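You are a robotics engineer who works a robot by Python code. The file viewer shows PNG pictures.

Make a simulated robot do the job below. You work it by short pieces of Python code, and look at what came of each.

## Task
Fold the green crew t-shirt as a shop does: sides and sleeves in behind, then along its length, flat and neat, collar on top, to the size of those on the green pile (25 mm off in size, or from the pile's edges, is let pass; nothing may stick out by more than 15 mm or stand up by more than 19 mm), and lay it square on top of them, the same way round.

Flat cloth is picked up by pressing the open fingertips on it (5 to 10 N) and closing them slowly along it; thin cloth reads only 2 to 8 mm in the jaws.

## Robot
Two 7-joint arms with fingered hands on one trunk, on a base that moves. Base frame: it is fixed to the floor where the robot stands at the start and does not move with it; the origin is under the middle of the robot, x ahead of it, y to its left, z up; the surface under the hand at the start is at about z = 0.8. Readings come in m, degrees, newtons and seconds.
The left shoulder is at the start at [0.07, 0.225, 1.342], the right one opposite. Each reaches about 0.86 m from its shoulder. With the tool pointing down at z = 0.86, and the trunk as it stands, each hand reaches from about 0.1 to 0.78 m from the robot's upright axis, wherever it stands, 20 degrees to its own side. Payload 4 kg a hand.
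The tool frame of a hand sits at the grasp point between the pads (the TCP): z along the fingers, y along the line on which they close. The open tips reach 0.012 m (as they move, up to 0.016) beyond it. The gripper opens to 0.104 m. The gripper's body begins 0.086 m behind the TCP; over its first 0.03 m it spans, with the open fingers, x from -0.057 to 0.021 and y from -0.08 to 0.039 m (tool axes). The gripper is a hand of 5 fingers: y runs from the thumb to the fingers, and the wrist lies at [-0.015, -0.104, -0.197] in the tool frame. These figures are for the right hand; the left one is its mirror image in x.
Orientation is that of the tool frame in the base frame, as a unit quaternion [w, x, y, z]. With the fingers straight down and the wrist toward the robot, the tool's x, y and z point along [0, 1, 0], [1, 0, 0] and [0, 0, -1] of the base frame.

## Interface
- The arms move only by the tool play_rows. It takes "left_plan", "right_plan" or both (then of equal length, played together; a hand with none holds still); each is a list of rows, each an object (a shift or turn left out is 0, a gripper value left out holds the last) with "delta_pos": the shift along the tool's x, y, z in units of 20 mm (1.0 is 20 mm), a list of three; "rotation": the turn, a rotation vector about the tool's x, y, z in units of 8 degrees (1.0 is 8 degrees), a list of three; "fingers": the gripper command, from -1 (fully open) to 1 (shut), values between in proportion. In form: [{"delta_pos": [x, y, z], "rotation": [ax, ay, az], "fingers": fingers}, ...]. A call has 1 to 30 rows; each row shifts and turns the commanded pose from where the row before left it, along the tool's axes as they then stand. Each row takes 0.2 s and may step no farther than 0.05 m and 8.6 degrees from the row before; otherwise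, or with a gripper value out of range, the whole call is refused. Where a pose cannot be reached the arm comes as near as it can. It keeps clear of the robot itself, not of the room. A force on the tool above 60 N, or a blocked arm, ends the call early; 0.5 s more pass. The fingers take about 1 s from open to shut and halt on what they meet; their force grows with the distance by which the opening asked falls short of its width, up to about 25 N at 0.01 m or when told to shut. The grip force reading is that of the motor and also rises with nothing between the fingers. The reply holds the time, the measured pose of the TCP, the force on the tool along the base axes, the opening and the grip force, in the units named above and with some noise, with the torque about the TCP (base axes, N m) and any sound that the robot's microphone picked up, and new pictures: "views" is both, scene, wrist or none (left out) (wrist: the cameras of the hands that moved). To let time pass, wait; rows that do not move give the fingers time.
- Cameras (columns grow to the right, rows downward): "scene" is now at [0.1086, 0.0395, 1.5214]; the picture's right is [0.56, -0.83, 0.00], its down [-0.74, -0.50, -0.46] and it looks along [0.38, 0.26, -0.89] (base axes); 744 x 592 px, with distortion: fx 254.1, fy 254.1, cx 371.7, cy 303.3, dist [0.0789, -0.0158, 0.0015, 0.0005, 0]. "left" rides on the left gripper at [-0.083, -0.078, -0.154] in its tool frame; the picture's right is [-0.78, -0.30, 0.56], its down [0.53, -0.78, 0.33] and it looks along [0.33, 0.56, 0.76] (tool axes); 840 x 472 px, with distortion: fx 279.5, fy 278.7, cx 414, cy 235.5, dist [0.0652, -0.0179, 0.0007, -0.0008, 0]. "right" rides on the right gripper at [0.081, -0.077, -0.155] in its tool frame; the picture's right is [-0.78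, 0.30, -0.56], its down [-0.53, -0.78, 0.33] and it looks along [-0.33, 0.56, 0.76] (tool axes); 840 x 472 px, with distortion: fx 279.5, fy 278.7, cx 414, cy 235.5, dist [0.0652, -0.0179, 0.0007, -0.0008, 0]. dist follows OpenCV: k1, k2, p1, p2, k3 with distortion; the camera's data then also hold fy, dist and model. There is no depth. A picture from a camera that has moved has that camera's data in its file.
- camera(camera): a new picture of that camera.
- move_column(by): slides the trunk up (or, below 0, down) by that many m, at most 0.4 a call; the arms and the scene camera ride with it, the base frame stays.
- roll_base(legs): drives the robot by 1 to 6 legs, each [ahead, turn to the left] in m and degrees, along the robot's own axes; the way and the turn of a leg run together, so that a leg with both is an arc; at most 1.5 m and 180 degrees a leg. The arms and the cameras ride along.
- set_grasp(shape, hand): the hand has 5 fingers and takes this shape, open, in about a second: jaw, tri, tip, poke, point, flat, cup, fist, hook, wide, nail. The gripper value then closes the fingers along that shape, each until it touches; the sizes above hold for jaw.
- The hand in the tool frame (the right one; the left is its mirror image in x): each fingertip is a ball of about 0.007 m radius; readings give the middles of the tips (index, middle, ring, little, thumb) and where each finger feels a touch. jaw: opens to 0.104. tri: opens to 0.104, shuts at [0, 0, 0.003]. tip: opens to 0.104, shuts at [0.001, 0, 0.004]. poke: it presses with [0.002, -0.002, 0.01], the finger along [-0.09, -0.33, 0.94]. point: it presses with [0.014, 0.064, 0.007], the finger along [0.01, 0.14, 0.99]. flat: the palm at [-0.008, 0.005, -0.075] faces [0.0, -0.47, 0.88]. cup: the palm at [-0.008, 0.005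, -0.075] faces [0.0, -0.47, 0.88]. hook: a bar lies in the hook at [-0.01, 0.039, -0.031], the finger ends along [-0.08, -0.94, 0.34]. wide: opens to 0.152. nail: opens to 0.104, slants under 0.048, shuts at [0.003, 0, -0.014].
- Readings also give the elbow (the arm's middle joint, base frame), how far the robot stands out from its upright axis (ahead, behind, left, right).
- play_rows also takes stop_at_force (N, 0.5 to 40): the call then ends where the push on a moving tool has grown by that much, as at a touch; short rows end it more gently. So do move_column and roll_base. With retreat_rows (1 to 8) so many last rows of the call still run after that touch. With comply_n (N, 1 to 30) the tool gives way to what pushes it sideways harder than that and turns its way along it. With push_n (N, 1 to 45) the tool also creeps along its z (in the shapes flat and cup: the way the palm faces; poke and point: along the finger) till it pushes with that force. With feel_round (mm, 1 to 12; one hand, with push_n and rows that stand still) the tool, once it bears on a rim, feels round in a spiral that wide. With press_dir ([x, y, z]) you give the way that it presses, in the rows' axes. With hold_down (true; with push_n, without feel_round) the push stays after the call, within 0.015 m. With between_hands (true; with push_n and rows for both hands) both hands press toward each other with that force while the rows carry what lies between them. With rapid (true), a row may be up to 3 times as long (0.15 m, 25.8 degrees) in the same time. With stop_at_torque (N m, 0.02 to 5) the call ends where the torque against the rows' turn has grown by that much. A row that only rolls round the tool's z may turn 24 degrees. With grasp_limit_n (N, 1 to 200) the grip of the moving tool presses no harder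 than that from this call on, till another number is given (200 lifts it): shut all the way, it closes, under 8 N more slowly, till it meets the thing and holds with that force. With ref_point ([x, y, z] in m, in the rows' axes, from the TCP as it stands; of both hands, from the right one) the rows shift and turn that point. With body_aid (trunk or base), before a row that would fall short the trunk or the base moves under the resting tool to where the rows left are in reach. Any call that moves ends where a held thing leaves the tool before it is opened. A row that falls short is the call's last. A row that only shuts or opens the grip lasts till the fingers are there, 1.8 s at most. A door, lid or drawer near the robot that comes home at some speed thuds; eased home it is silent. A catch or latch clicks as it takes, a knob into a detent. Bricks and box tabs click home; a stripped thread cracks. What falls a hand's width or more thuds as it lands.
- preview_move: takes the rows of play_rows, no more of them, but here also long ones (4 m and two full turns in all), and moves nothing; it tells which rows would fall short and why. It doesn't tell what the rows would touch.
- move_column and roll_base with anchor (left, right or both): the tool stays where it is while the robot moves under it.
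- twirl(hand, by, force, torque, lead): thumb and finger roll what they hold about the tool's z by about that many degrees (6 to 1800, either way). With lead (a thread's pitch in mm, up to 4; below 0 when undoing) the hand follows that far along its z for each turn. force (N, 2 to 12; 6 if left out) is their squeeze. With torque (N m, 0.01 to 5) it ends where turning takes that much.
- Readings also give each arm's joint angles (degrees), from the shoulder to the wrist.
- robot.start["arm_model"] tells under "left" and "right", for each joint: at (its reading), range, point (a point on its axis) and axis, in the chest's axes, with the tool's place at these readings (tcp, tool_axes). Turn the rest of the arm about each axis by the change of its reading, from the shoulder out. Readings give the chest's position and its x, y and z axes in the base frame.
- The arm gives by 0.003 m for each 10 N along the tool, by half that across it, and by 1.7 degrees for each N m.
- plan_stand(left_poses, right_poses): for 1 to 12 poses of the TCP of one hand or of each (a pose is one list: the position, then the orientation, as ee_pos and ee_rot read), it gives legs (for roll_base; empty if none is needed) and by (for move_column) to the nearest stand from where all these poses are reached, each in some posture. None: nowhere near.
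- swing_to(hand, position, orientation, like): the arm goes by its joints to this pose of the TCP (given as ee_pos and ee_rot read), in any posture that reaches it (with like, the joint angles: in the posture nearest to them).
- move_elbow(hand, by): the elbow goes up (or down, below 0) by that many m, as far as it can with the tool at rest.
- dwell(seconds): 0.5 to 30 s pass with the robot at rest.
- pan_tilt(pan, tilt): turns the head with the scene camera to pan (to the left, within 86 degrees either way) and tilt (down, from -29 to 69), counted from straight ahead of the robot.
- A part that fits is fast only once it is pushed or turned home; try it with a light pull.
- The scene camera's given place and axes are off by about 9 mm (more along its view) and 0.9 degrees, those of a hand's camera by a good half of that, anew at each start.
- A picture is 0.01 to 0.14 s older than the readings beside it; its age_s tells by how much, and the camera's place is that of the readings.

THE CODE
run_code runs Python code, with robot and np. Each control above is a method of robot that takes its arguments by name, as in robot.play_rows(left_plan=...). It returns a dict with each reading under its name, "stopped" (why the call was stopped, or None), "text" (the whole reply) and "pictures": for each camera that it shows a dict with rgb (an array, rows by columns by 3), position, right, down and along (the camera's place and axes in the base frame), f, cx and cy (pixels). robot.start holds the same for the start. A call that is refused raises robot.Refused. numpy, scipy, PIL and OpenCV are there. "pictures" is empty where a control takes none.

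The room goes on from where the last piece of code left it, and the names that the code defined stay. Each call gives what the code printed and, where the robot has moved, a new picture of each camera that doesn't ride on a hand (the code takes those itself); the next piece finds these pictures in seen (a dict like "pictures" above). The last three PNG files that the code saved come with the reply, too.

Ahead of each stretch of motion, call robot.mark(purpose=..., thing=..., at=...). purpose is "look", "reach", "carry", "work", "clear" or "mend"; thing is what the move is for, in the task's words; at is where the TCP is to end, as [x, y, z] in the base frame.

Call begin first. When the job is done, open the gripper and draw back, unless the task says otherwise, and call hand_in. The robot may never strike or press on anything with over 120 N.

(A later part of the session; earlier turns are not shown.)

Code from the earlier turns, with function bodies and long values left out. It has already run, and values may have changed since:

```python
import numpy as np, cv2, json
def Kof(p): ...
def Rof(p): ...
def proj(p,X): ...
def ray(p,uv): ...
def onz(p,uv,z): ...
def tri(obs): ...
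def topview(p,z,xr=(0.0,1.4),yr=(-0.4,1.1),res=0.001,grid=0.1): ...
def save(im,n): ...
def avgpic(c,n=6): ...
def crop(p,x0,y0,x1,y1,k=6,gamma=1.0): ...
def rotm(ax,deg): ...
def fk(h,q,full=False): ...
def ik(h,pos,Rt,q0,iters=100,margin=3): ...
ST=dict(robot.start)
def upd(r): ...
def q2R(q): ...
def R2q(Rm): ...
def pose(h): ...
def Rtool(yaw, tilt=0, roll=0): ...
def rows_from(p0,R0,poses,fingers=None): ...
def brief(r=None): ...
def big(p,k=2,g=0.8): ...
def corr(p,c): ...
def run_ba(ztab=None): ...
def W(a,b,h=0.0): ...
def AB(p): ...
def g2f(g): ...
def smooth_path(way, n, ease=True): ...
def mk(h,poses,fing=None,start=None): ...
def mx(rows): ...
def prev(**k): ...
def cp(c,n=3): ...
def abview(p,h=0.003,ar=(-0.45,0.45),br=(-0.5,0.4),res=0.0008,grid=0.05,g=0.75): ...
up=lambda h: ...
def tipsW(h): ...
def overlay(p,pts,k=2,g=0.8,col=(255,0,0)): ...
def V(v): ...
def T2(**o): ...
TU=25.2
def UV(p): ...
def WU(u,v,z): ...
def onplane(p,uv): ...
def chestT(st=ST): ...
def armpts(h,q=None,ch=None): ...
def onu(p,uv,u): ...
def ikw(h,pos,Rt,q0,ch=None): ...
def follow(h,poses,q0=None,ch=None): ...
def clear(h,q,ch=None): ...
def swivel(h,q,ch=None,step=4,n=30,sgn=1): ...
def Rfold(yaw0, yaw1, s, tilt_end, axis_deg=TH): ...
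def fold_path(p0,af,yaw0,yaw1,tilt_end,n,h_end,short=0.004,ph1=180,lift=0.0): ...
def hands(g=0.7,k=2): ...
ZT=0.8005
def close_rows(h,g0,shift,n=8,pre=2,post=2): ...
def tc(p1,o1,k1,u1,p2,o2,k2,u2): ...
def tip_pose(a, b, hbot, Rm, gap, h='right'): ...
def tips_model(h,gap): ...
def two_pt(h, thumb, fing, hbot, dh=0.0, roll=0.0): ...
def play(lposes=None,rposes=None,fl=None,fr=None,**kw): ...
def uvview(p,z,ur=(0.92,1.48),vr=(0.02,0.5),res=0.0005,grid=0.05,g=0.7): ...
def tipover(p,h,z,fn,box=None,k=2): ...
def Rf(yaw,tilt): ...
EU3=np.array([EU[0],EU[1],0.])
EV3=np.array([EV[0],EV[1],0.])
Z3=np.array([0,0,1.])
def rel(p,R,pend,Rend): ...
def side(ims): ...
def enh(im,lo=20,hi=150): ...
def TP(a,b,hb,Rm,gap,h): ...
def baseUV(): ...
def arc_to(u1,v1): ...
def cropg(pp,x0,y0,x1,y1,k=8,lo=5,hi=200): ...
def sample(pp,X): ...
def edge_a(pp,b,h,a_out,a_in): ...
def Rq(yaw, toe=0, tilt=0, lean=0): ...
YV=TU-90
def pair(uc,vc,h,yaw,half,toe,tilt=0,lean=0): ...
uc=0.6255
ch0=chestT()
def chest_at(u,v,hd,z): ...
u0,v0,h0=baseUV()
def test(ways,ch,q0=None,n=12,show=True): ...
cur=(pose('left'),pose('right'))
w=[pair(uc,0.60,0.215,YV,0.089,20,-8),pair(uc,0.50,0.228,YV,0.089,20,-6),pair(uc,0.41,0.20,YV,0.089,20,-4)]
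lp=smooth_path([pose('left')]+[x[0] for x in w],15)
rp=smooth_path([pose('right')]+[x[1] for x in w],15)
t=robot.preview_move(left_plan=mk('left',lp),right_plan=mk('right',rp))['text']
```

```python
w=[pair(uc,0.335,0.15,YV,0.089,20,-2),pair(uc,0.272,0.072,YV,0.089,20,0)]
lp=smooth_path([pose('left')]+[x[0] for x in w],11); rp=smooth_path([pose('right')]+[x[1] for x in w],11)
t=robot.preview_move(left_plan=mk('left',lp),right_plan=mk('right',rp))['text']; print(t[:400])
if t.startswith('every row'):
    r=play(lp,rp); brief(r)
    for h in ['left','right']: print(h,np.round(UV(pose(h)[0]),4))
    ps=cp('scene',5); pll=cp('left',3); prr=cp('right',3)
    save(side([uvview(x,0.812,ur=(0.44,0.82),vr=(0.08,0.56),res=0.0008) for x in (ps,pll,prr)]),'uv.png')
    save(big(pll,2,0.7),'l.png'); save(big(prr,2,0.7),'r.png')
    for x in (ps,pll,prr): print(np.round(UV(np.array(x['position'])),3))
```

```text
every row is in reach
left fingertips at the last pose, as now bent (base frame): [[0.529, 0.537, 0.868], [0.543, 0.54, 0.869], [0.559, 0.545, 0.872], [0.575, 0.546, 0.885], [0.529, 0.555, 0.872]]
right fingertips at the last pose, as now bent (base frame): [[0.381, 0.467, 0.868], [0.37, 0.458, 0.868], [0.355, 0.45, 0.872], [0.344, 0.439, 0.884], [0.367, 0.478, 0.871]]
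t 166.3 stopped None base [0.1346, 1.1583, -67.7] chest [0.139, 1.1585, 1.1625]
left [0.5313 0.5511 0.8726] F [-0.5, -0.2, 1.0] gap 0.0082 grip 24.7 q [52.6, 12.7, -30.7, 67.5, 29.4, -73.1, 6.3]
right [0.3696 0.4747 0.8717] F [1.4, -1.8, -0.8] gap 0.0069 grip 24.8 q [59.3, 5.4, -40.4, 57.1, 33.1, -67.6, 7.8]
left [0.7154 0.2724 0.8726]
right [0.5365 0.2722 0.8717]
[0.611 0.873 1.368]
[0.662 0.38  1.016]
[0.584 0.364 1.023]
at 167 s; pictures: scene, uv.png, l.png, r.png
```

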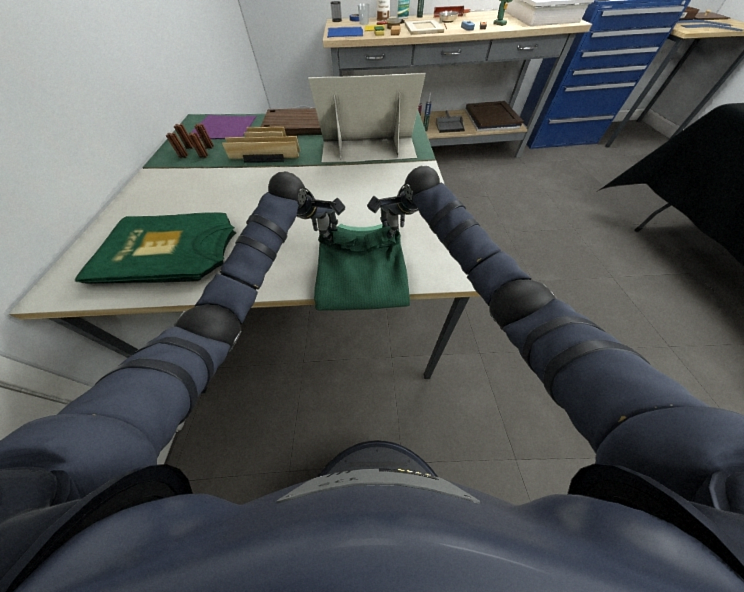

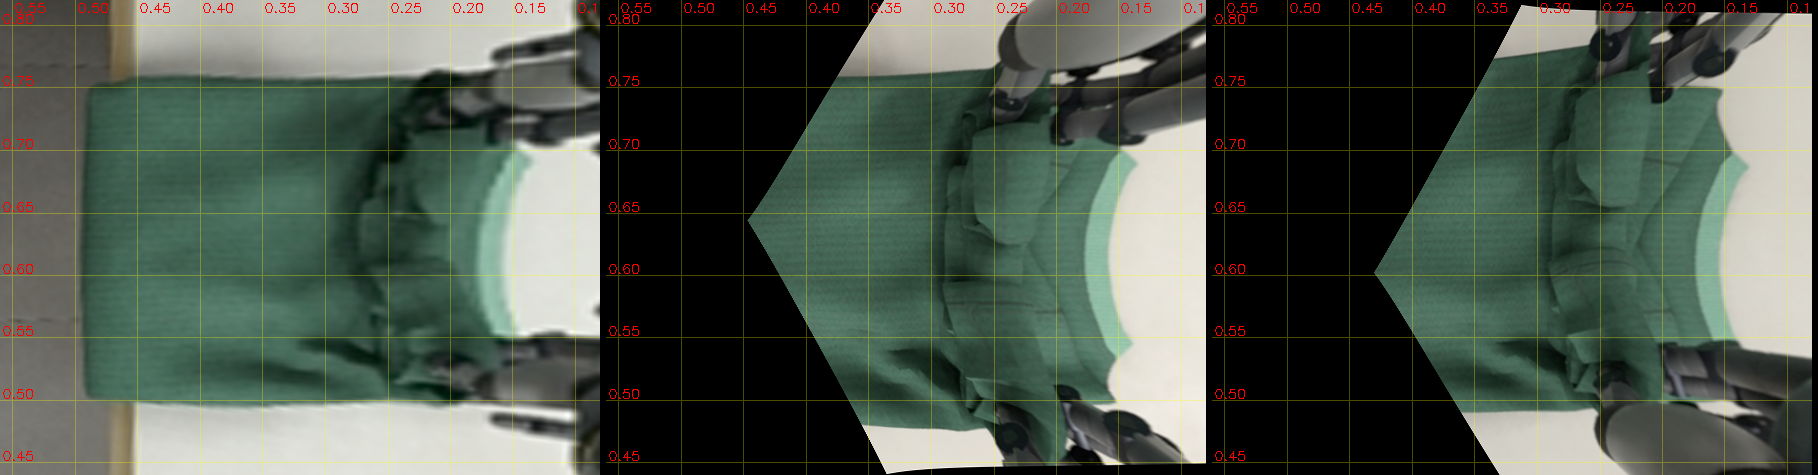

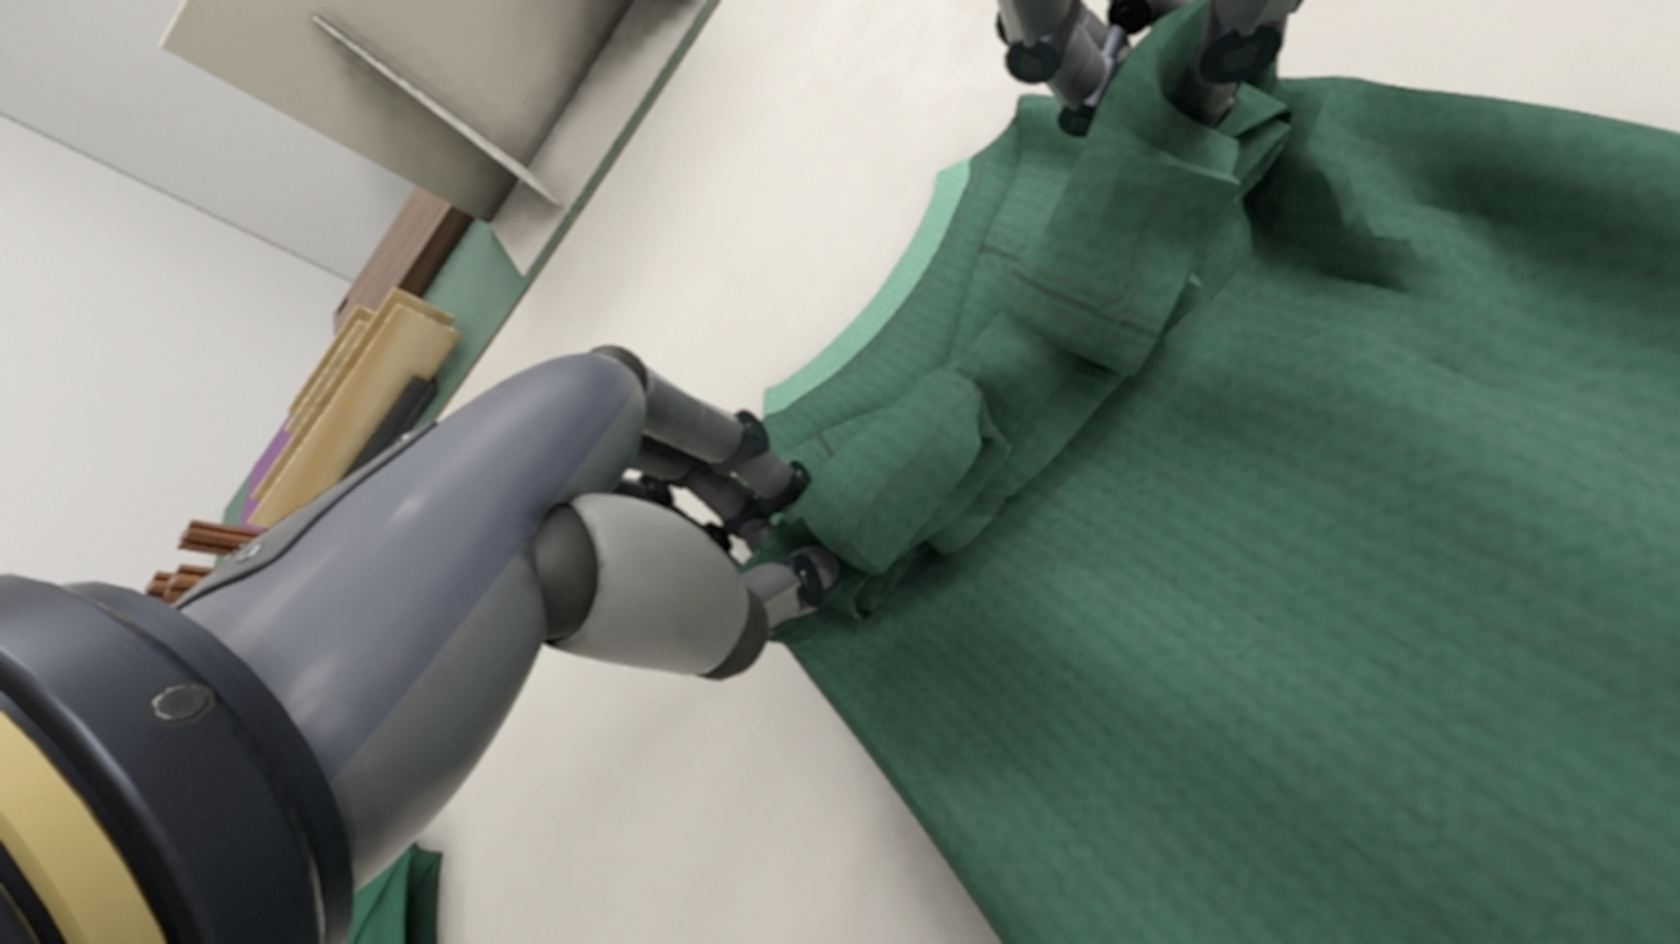

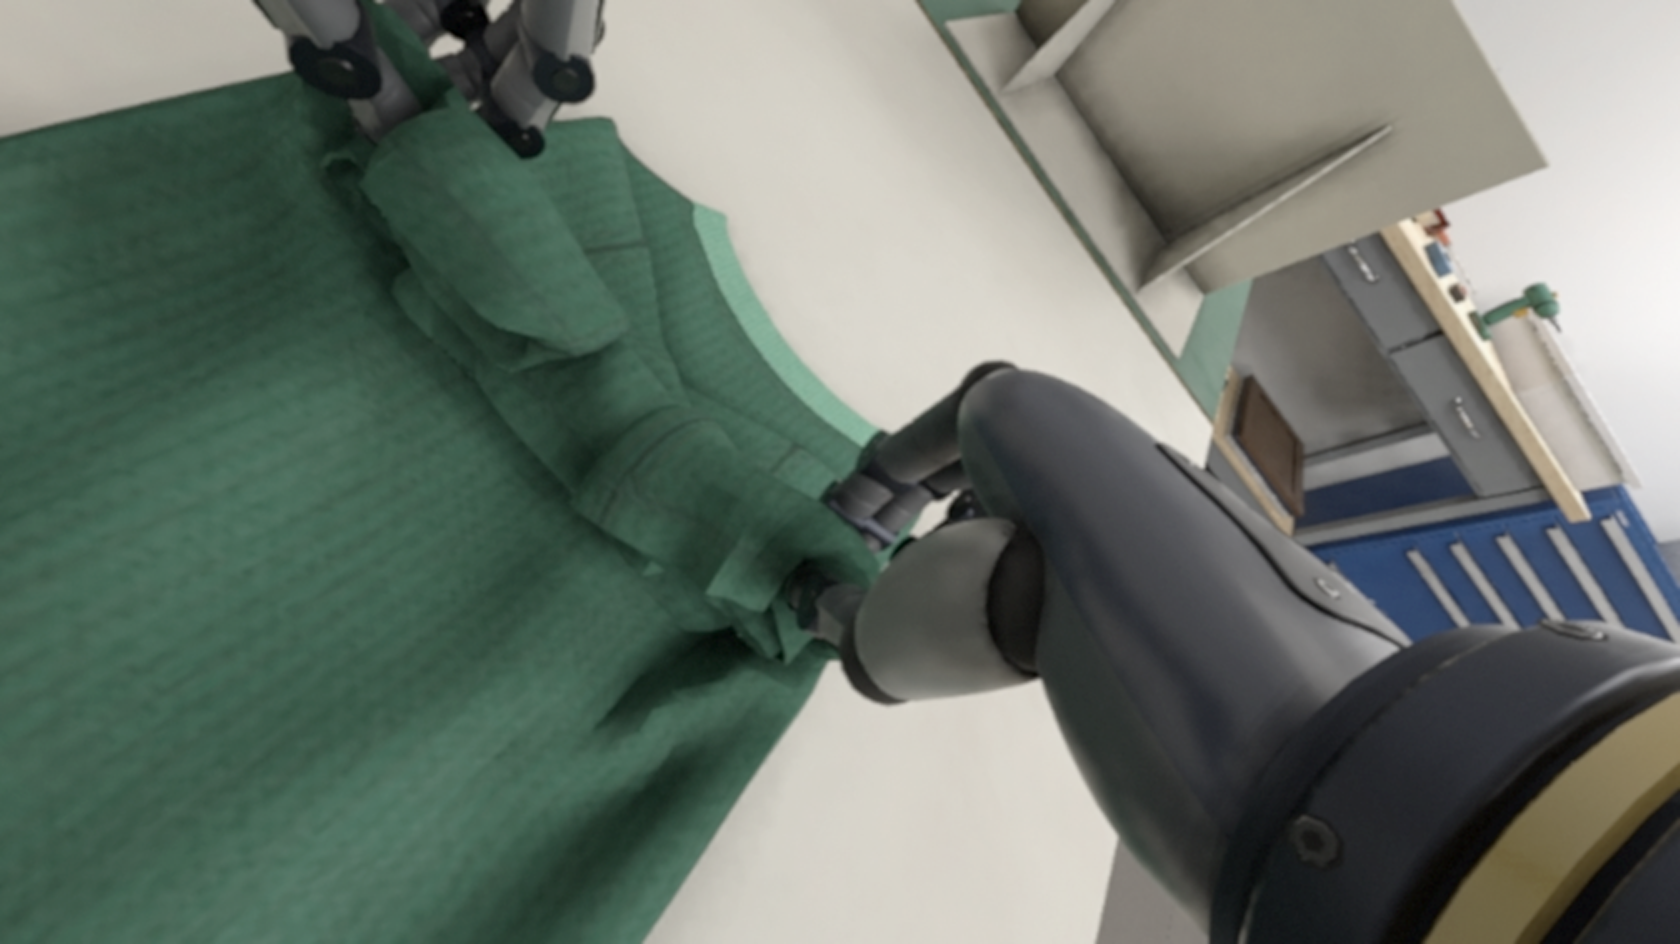

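```python
w=[pair(uc,0.258,0.048,YV,0.089,20,0)]
lp=smooth_path([pose('left')]+[x[0] for x in w],4); rp=smooth_path([pose('right')]+[x[1] for x in w],4)
f=[1]*4
# open with the thumb staying put, then brush forward and lift
for g,v,h,tl in [(0.022,0.252,0.049,2),(0.034,0.246,0.051,4),(0.046,0.240,0.053,7),(0.055,0.230,0.056,10),(0.055,0.218,0.059,13),(0.055,0.206,0.062,16),(0.055,0.196,0.068,19),(0.055,0.192,0.082,22),(0.055,0.196,0.10,25)]:
    a,b=pair(uc,v,h,YV,0.089+0.0,20,tl); lp.append(a); rp.append(b); f.append(g2f(g))
t=robot.preview_move(left_plan=mk('left',lp,f),right_plan=mk('right',rp,f))['text']; print(t[:500])
```

```text
every row is in reach
left fingertips at the last pose, as now bent (base frame): [[0.556, 0.466, 0.901], [0.575, 0.47, 0.904], [0.591, 0.478, 0.906], [0.603, 0.484, 0.921], [0.559, 0.486, 0.898]]
right fingertips at the last pose, as now bent (base frame): [[0.414, 0.397, 0.902], [0.402, 0.389, 0.904], [0.387, 0.383, 0.908], [0.373, 0.377, 0.921], [0.4, 0.408, 0.898]]
at 167 s; pictures: scene
```

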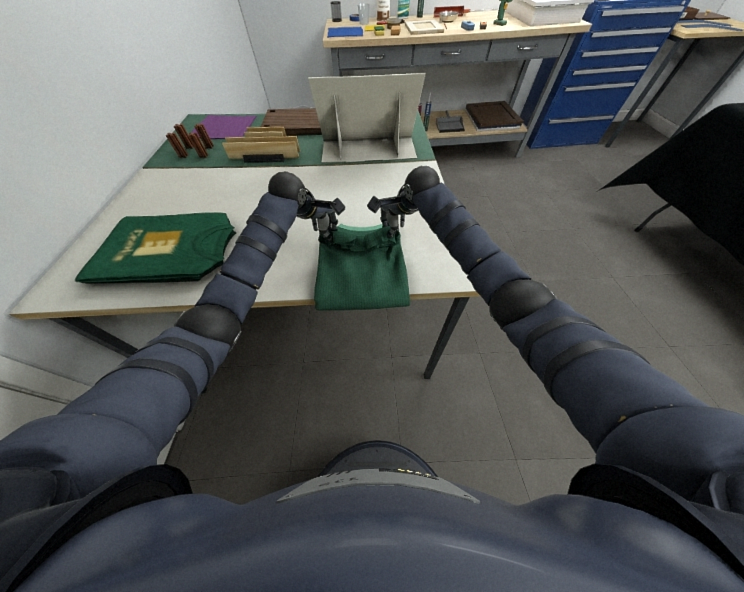

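```python
robot.mark(purpose='work',thing='green t-shirt (lay the hem down)',at=[float(x) for x in rp[-1][0]])
r=play(lp,rp,f,f); brief(r)
ps=cp('scene',5); pll=cp('left',3); prr=cp('right',3)
save(side([uvview(x,0.822,ur=(0.44,0.82),vr=(0.08,0.56),res=0.0008) for x in (ps,pll,prr)]),'uv.png')
save(big(pll,2,0.7),'l.png'); save(big(prr,2,0.7),'r.png')
```

```text
t 169.9 stopped None base [0.1346, 1.1583, -67.7] chest [0.1391, 1.1581, 1.1625]
left [0.5629 0.4806 0.8997] F [-0.3, -0.2, 0.4] gap 0.0547 grip 0.0 q [51.0, 11.6, -30.6, 64.3, 17.5, -46.7, 6.0]
right [0.4016 0.4052 0.9005] F [1.5, -1.2, -0.2] gap 0.054 grip 0.0 q [57.3, 4.7, -40.3, 54.5, 18.9, -41.2, 9.6]
at 170 s; pictures: scene, uv.png, l.png, r.png
```

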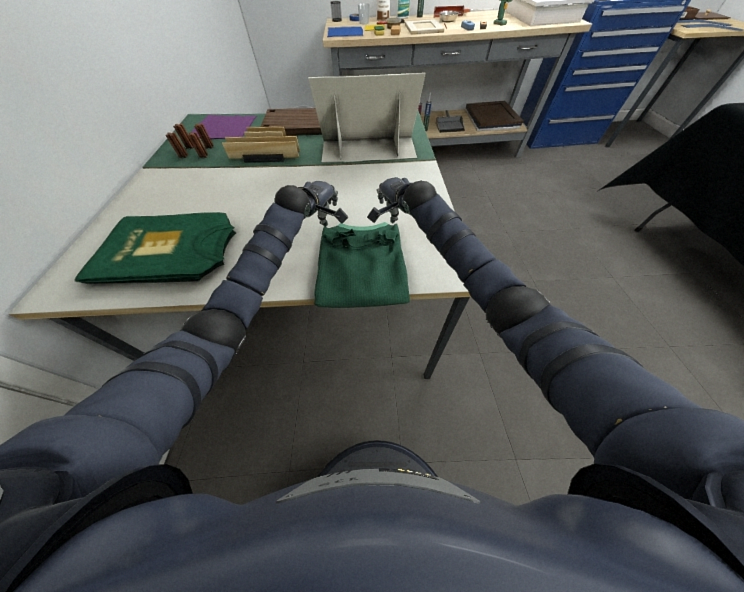

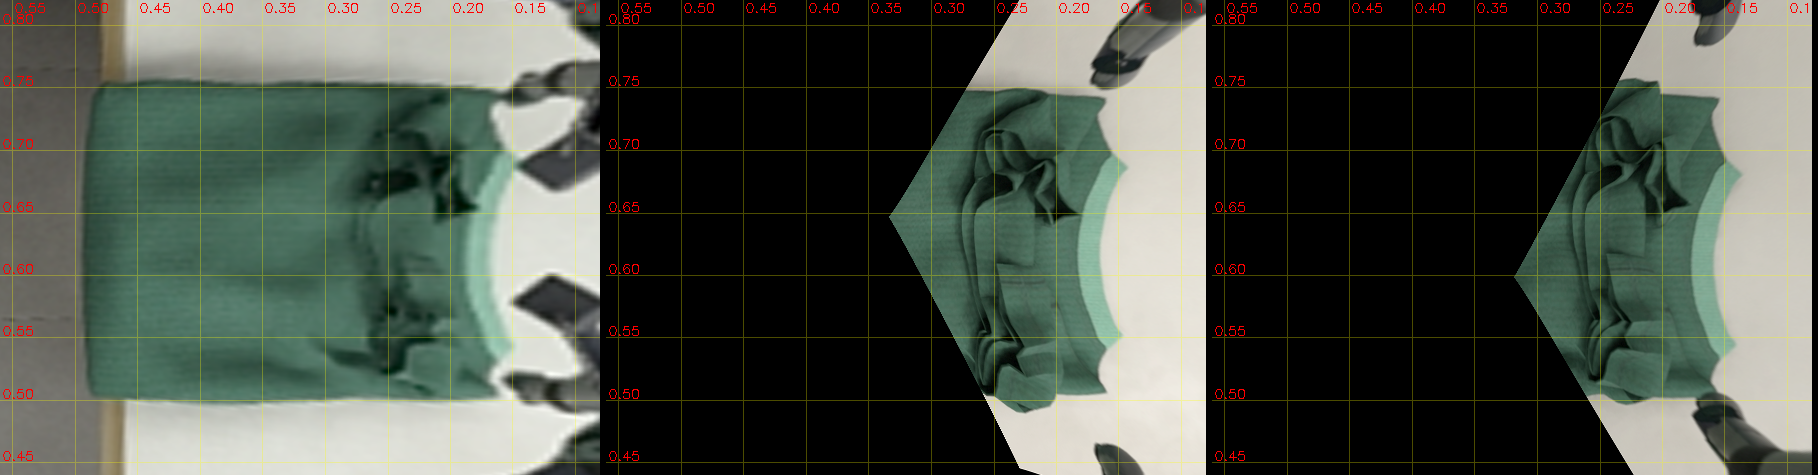

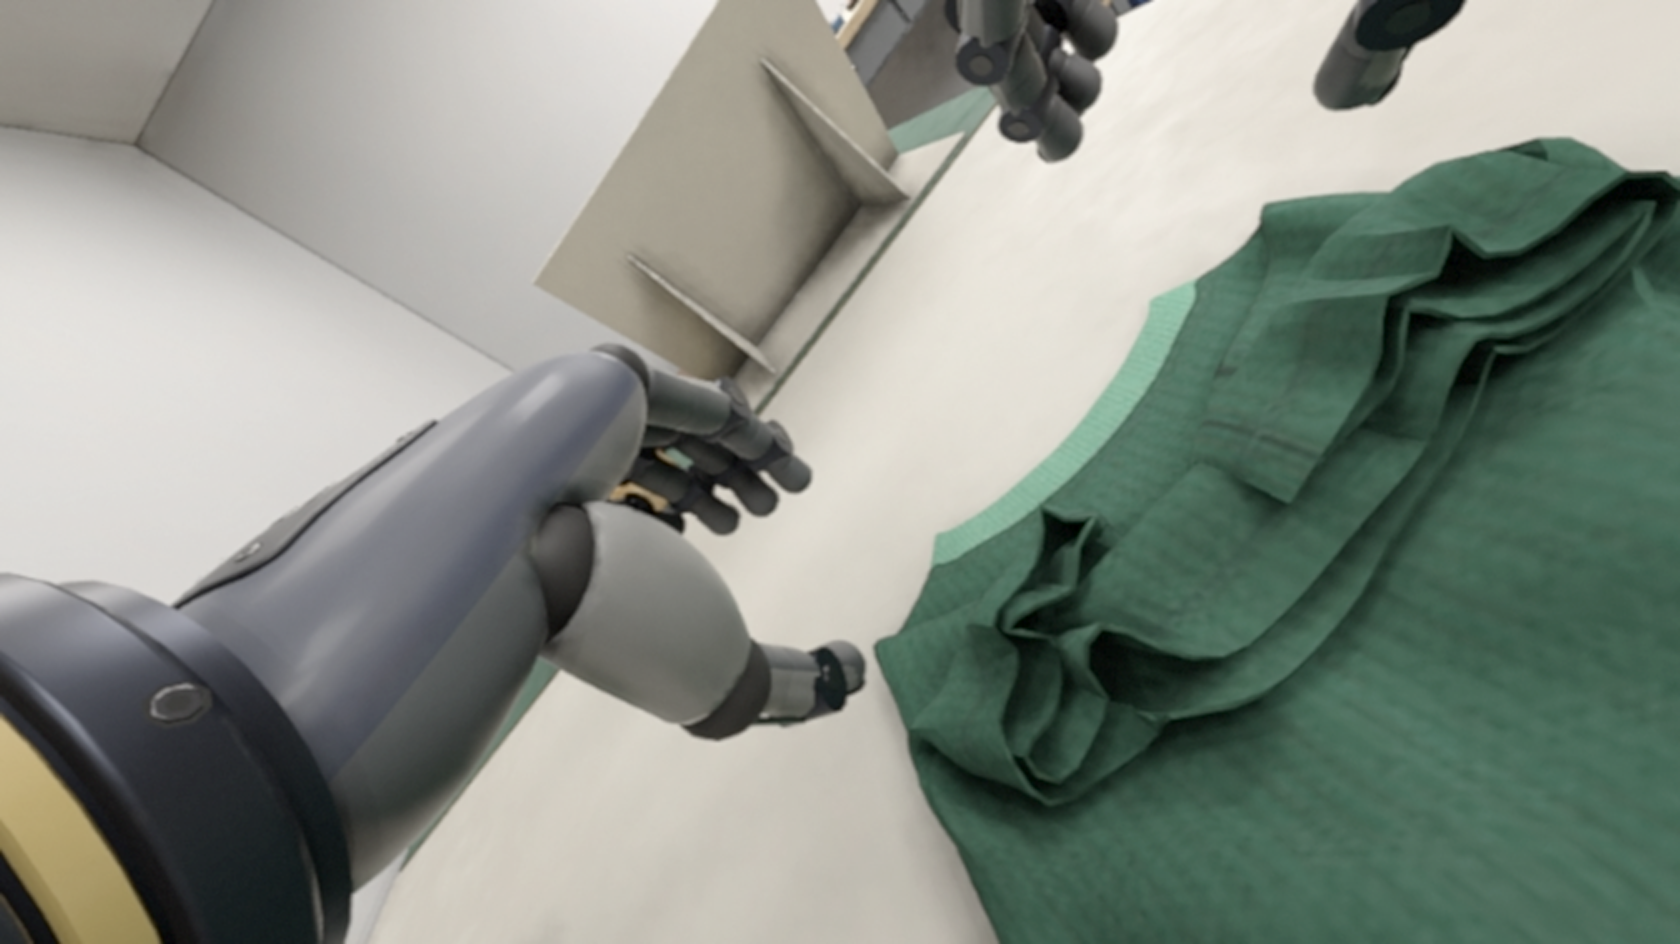

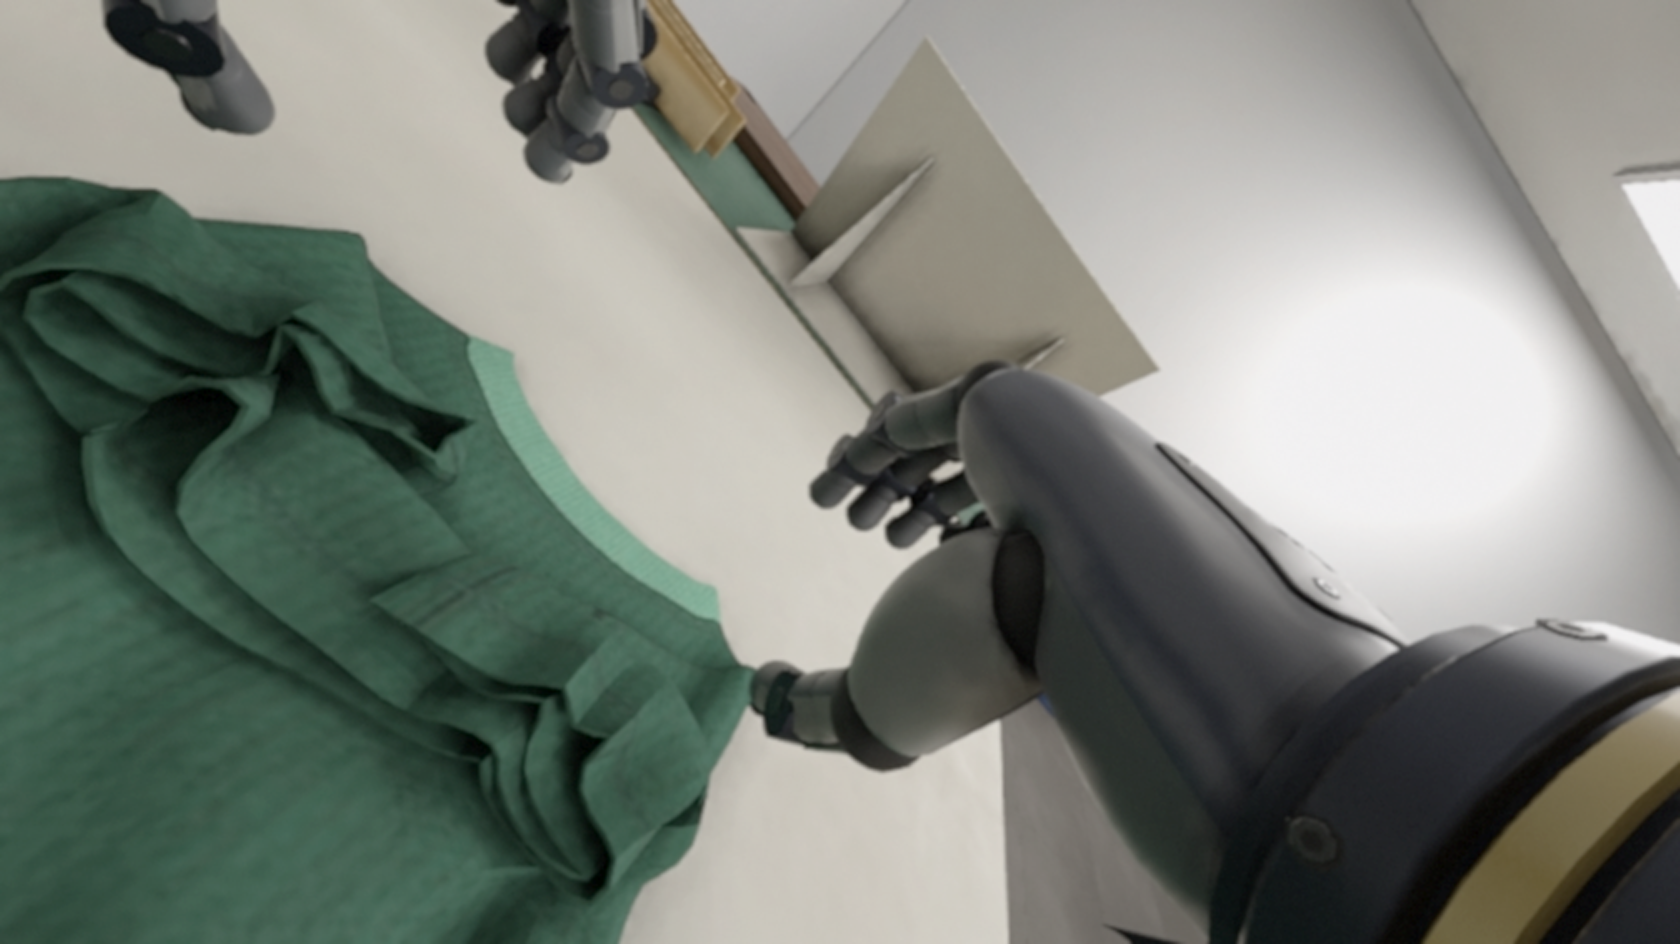

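```python
pll=cp('left',8); prr=cp('right',8)
def rect(pp,z,ur,vr,res):
    us=np.arange(ur[1],ur[0],-res); vs=np.arange(vr[1],vr[0],-res)
    Ug,Vg=np.meshgrid(us,vs,indexing='ij')
    X=Ug[...,None]*EU3+Vg[...,None]*EV3+z*Z3
    uv=proj(pp,X.reshape(-1,3)).reshape(Ug.shape+(2,)).astype(np.float32)
    im=np.array(pp['rgb']).astype(np.float32)
    g=im.mean(2)
    d=(X-np.array(pp['position']))@np.array(pp['along'])
    ok=(uv[...,0]>1)&(uv[...,0]<im.shape[1]-2)&(uv[...,1]>1)&(uv[...,1]<im.shape[0]-2)&(d>0.02)
    return cv2.remap(g,uv[...,0],uv[...,1],cv2.INTER_LINEAR),ok,us,vs
def sweep(pa,pb,ur,vr,zs,res=0.001,win=5):
    sc=[]
    for z in zs:
        A,oa,us,vs=rect(pa,z,ur,vr,res); B,ob,_,_=rect(pb,z,ur,vr,res)
        A=np.log(A+8); B=np.log(B+8)
        A=A-cv2.GaussianBlur(A,(0,0),4); B=B-cv2.GaussianBlur(B,(0,0),4)
        f=lambda x: cv2.GaussianBlur(x,(0,0),win)
        n=f(A*B)/np.sqrt(f(A*A)*f(B*B)+1e-9); n[~(oa&ob)]=-1
        sc.append(n)
    sc=np.array(sc); return zs[sc.argmax(0)],sc.max(0),us,vs
def showH(H,C,us,vs,z0,z1,k=3,cmin=0.45,step=0.02):
    t=np.clip((H-z0)/(z1-z0),0,1); im=cv2.applyColorMap((t*255).astype(np.uint8),cv2.COLORMAP_TURBO)[...,::-1].copy()
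    im[C<cmin]=0; im=cv2.resize(im,None,fx=k,fy=k,interpolation=cv2.INTER_NEAREST)
    res=us[0]-us[1]
    for u in np.arange(np.ceil(us[-1]/step)*step,us[0],step):
        i=int((us[0]-u)/res); cv2.putText(im,'%.2f'%u,(0,i*k+4),cv2.FONT_HERSHEY_SIMPLEX,0.4,(255,255,255),1)
        for v in np.arange(np.ceil(vs[-1]/step)*step,vs[0],step):
            j=int((vs[0]-v)/res)
            if C[i,j]>cmin: cv2.putText(im,'%d'%round((H[i,j]-ZT)*1000),(j*k-8,i*k+4),cv2.FONT_HERSHEY_SIMPLEX,0.4,(0,0,0),1)
    for v in np.arange(np.ceil(vs[-1]/step)*step,vs[0],step):
        j=int((vs[0]-v)/res); cv2.putText(im,'%.2f'%v,(j*k-14,12),cv2.FONT_HERSHEY_SIMPLEX,0.4,(255,255,255),1)
    return im
zs=np.arange(0.795,0.872,0.0015)
H,C,us,vs=sweep(pll,prr,(0.47,0.78),(0.10,0.34),zs)
A=np.array(uvview(pll,0.835,ur=(0.47,0.78),vr=(0.10,0.34),res=0.001/3,grid=0.02))
save(side([showH(H,C,us,vs,0.8,0.865),A]),'h.png')
print(np.round(UV(np.array(pll['position'])),3),np.round(UV(np.array(prr['position'])),3))
```

```text
[0.66  0.353 0.986] [0.584 0.343 0.998]
at 170 s; pictures: h.png
```

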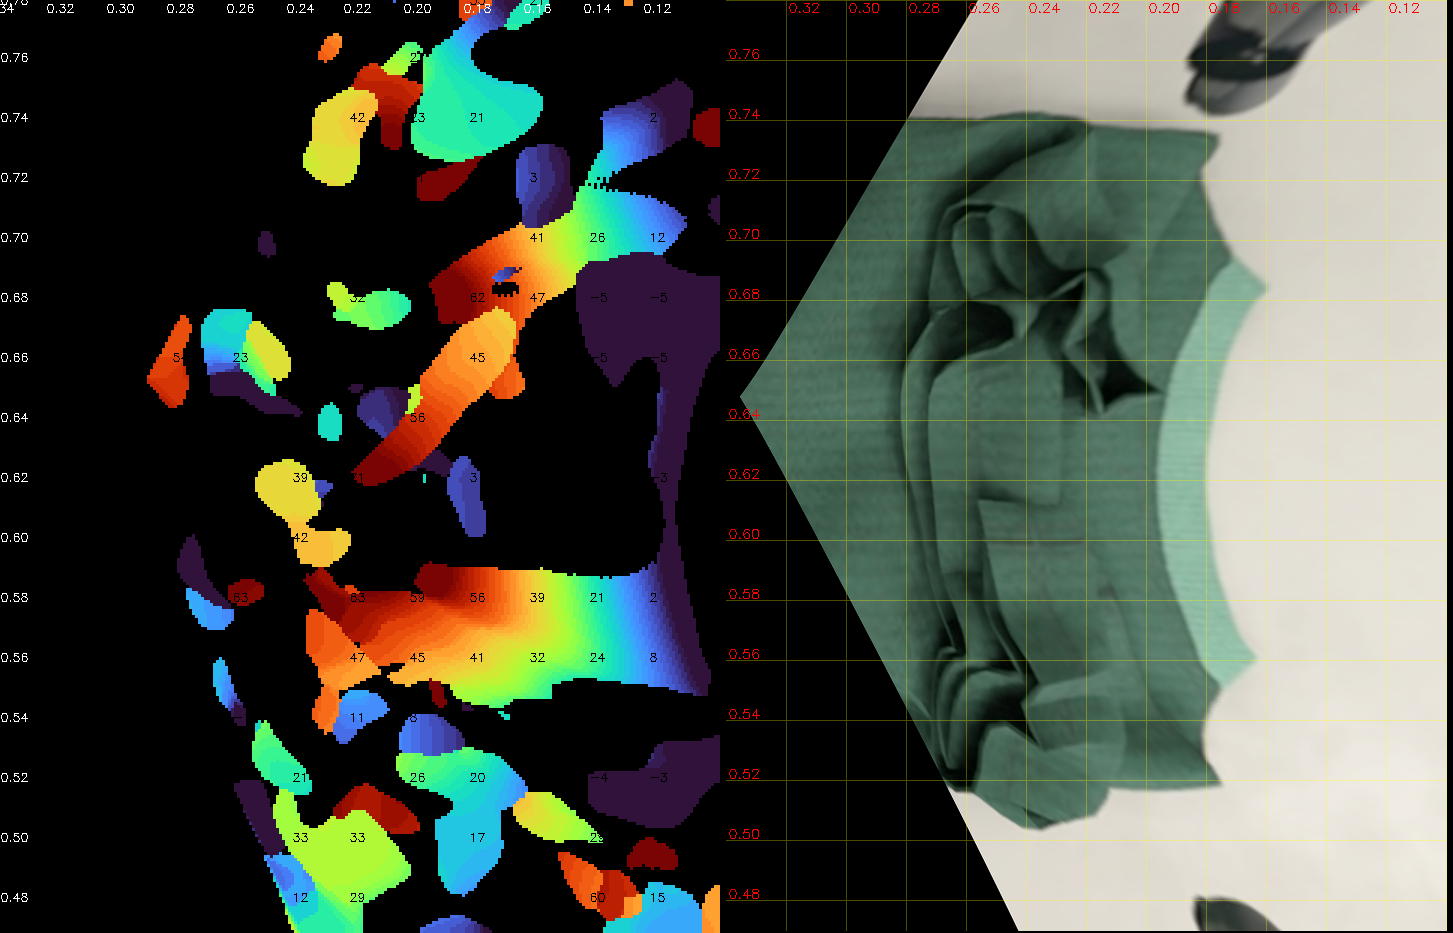

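```python
def shifted(pp,d):
    q=dict(pp); q['position']=np.array(pp['position'])+d; return q
best=[]
for dv in np.arange(0.0,0.0081,0.001):
    H,C,us,vs=sweep(pll,shifted(prr,dv*EV3),(0.5,0.75),(0.15,0.28),np.arange(0.80,0.86,0.002),res=0.0015,win=3)
    best.append((C.mean(),dv))
print(np.round(best,3))
dv=max(best)[1]
H,C,us,vs=sweep(pll,shifted(prr,dv*EV3),(0.47,0.78),(0.10,0.34),zs,win=4)
save(side([showH(H,C,us,vs,0.8,0.865,cmin=0.35),A]),'h.png')
```

```text
[[0.45  0.   ]
 [0.497 0.001]
 [0.555 0.002]
 [0.617 0.003]
 [0.666 0.004]
 [0.668 0.005]
 [0.633 0.006]
 [0.589 0.007]
 [0.553 0.008]]
at 170 s; pictures: h.png
```

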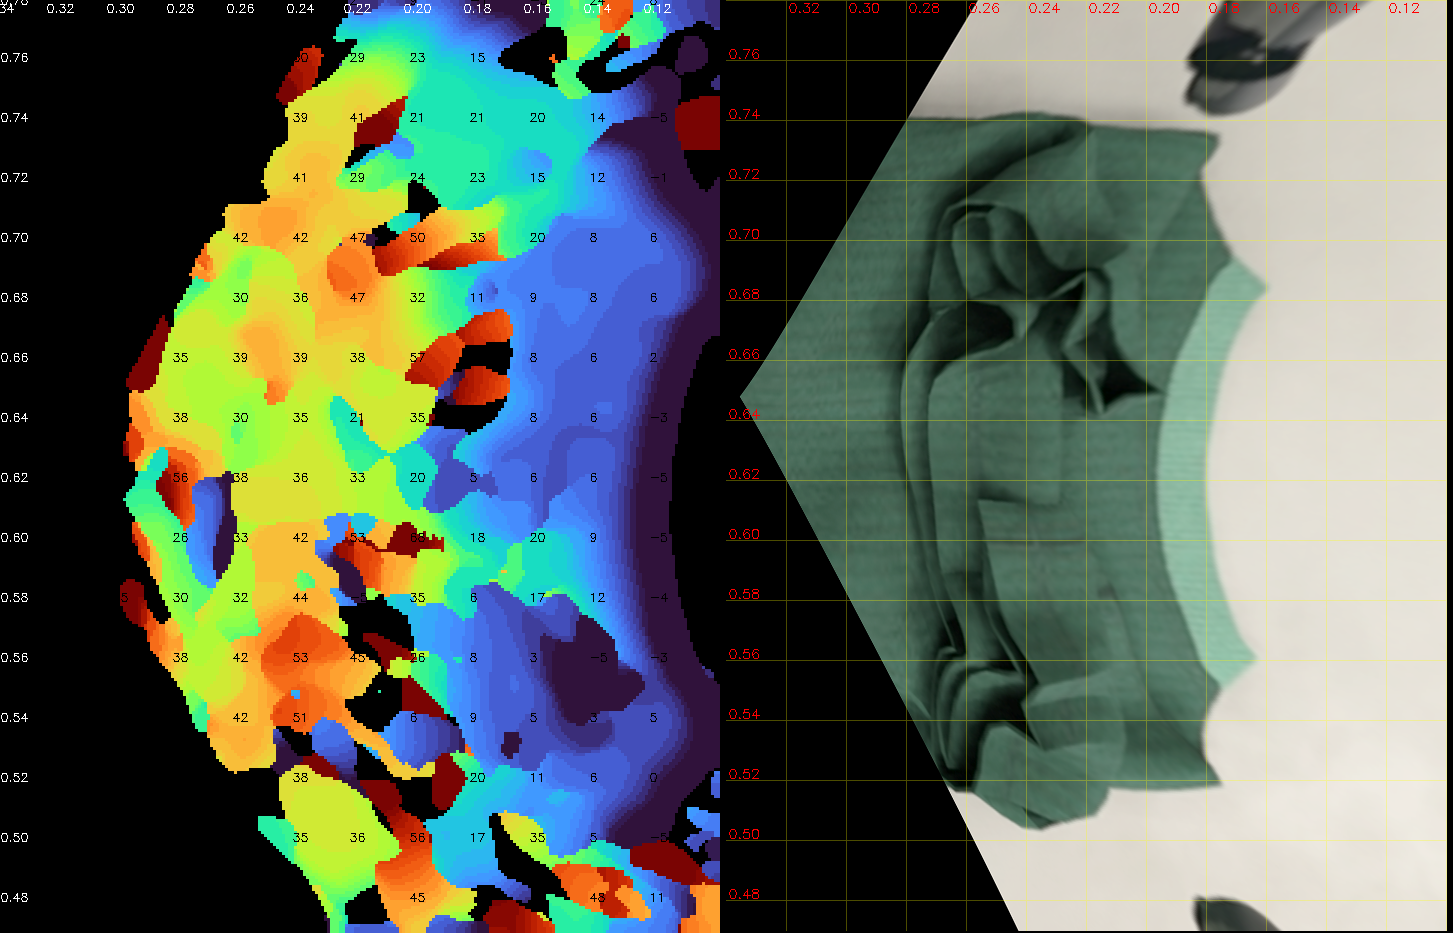

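```python
def thumb_pair(uL,uR,v,hbot,gap,toe,tilt):
    out=[]
    for h,u,s in (('left',uL,-1),('right',uR,1)):
        Rm=Rq(YV,s*toe,tilt); t=tips_model(h,gap)[4]
        out.append((WU(u,v,ZT+hbot+0.007)-Rm@t,Rm))
    return out
w=[thumb_pair(0.719,0.531,0.275,0.082,0.055,21,22),thumb_pair(0.719,0.531,0.312,0.058,0.055,21,20)]
lp=smooth_path([pose('left')]+[x[0] for x in w],7); rp=smooth_path([pose('right')]+[x[1] for x in w],7)
t=robot.preview_move(left_plan=mk('left',lp),right_plan=mk('right',rp))['text']; print(t[:200])
if t.startswith('every row'):
    robot.mark(purpose='work',thing='green t-shirt (smooth the hem)',at=[float(x) for x in rp[-1][0]])
    r=play(lp,rp); brief(r)
    pll=cp('left',8); prr=cp('right',8)
    H,C,us,vs=sweep(pll,shifted(prr,0.0045*EV3),(0.47,0.78),(0.14,0.40),zs,win=4)
    A=np.array(uvview(pll,0.83,ur=(0.47,0.78),vr=(0.14,0.40),res=0.001/3,grid=0.02))
    save(side([showH(H,C,us,vs,0.8,0.865,cmin=0.35),A]),'h.png')
    save(big(pll,2,0.7),'l.png'); save(big(prr,2,0.7),'r.png')
    for h in ['left','right']: print(h,[np.round(UV(t),3).tolist() for t in tipsW(h)])
```

```text
every row is in reach
left fingertips at the last pose, as now bent (base frame): [[0.515, 0.522, 0.886], [0.532, 0.524, 0.888], [0.548, 0.527, 0.894], [0.56, 0.53, 0.908], [0.518, 0.59, 0.865]]
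right
t 171.9 stopped None base [0.1346, 1.1583, -67.7] chest [0.1391, 1.1583, 1.1632]
left [0.5193 0.5573 0.8783] F [-0.9, 0.4, 0.4] gap 0.0547 grip 0.2 q [39.0, 16.2, -30.3, 86.5, 15.3, -58.9, 11.4]
right [0.3712 0.4873 0.8796] F [0.7, -1.3, -0.2] gap 0.054 grip 0.0 q [47.0, 11.5, -41.8, 78.6, 17.1, -56.1, 15.8]
left [[0.689, 0.253, 0.886], [0.706, 0.248, 0.887], [0.721, 0.243, 0.893], [0.733, 0.242, 0.908], [0.72, 0.313, 0.863]]
right [[0.561, 0.254, 0.886], [0.545, 0.247, 0.889], [0.53, 0.243, 0.893], [0.516, 0.24, 0.908], [0.53, 0.312, 0.866]]
at 172 s; pictures: scene, h.png, l.png, r.png
```

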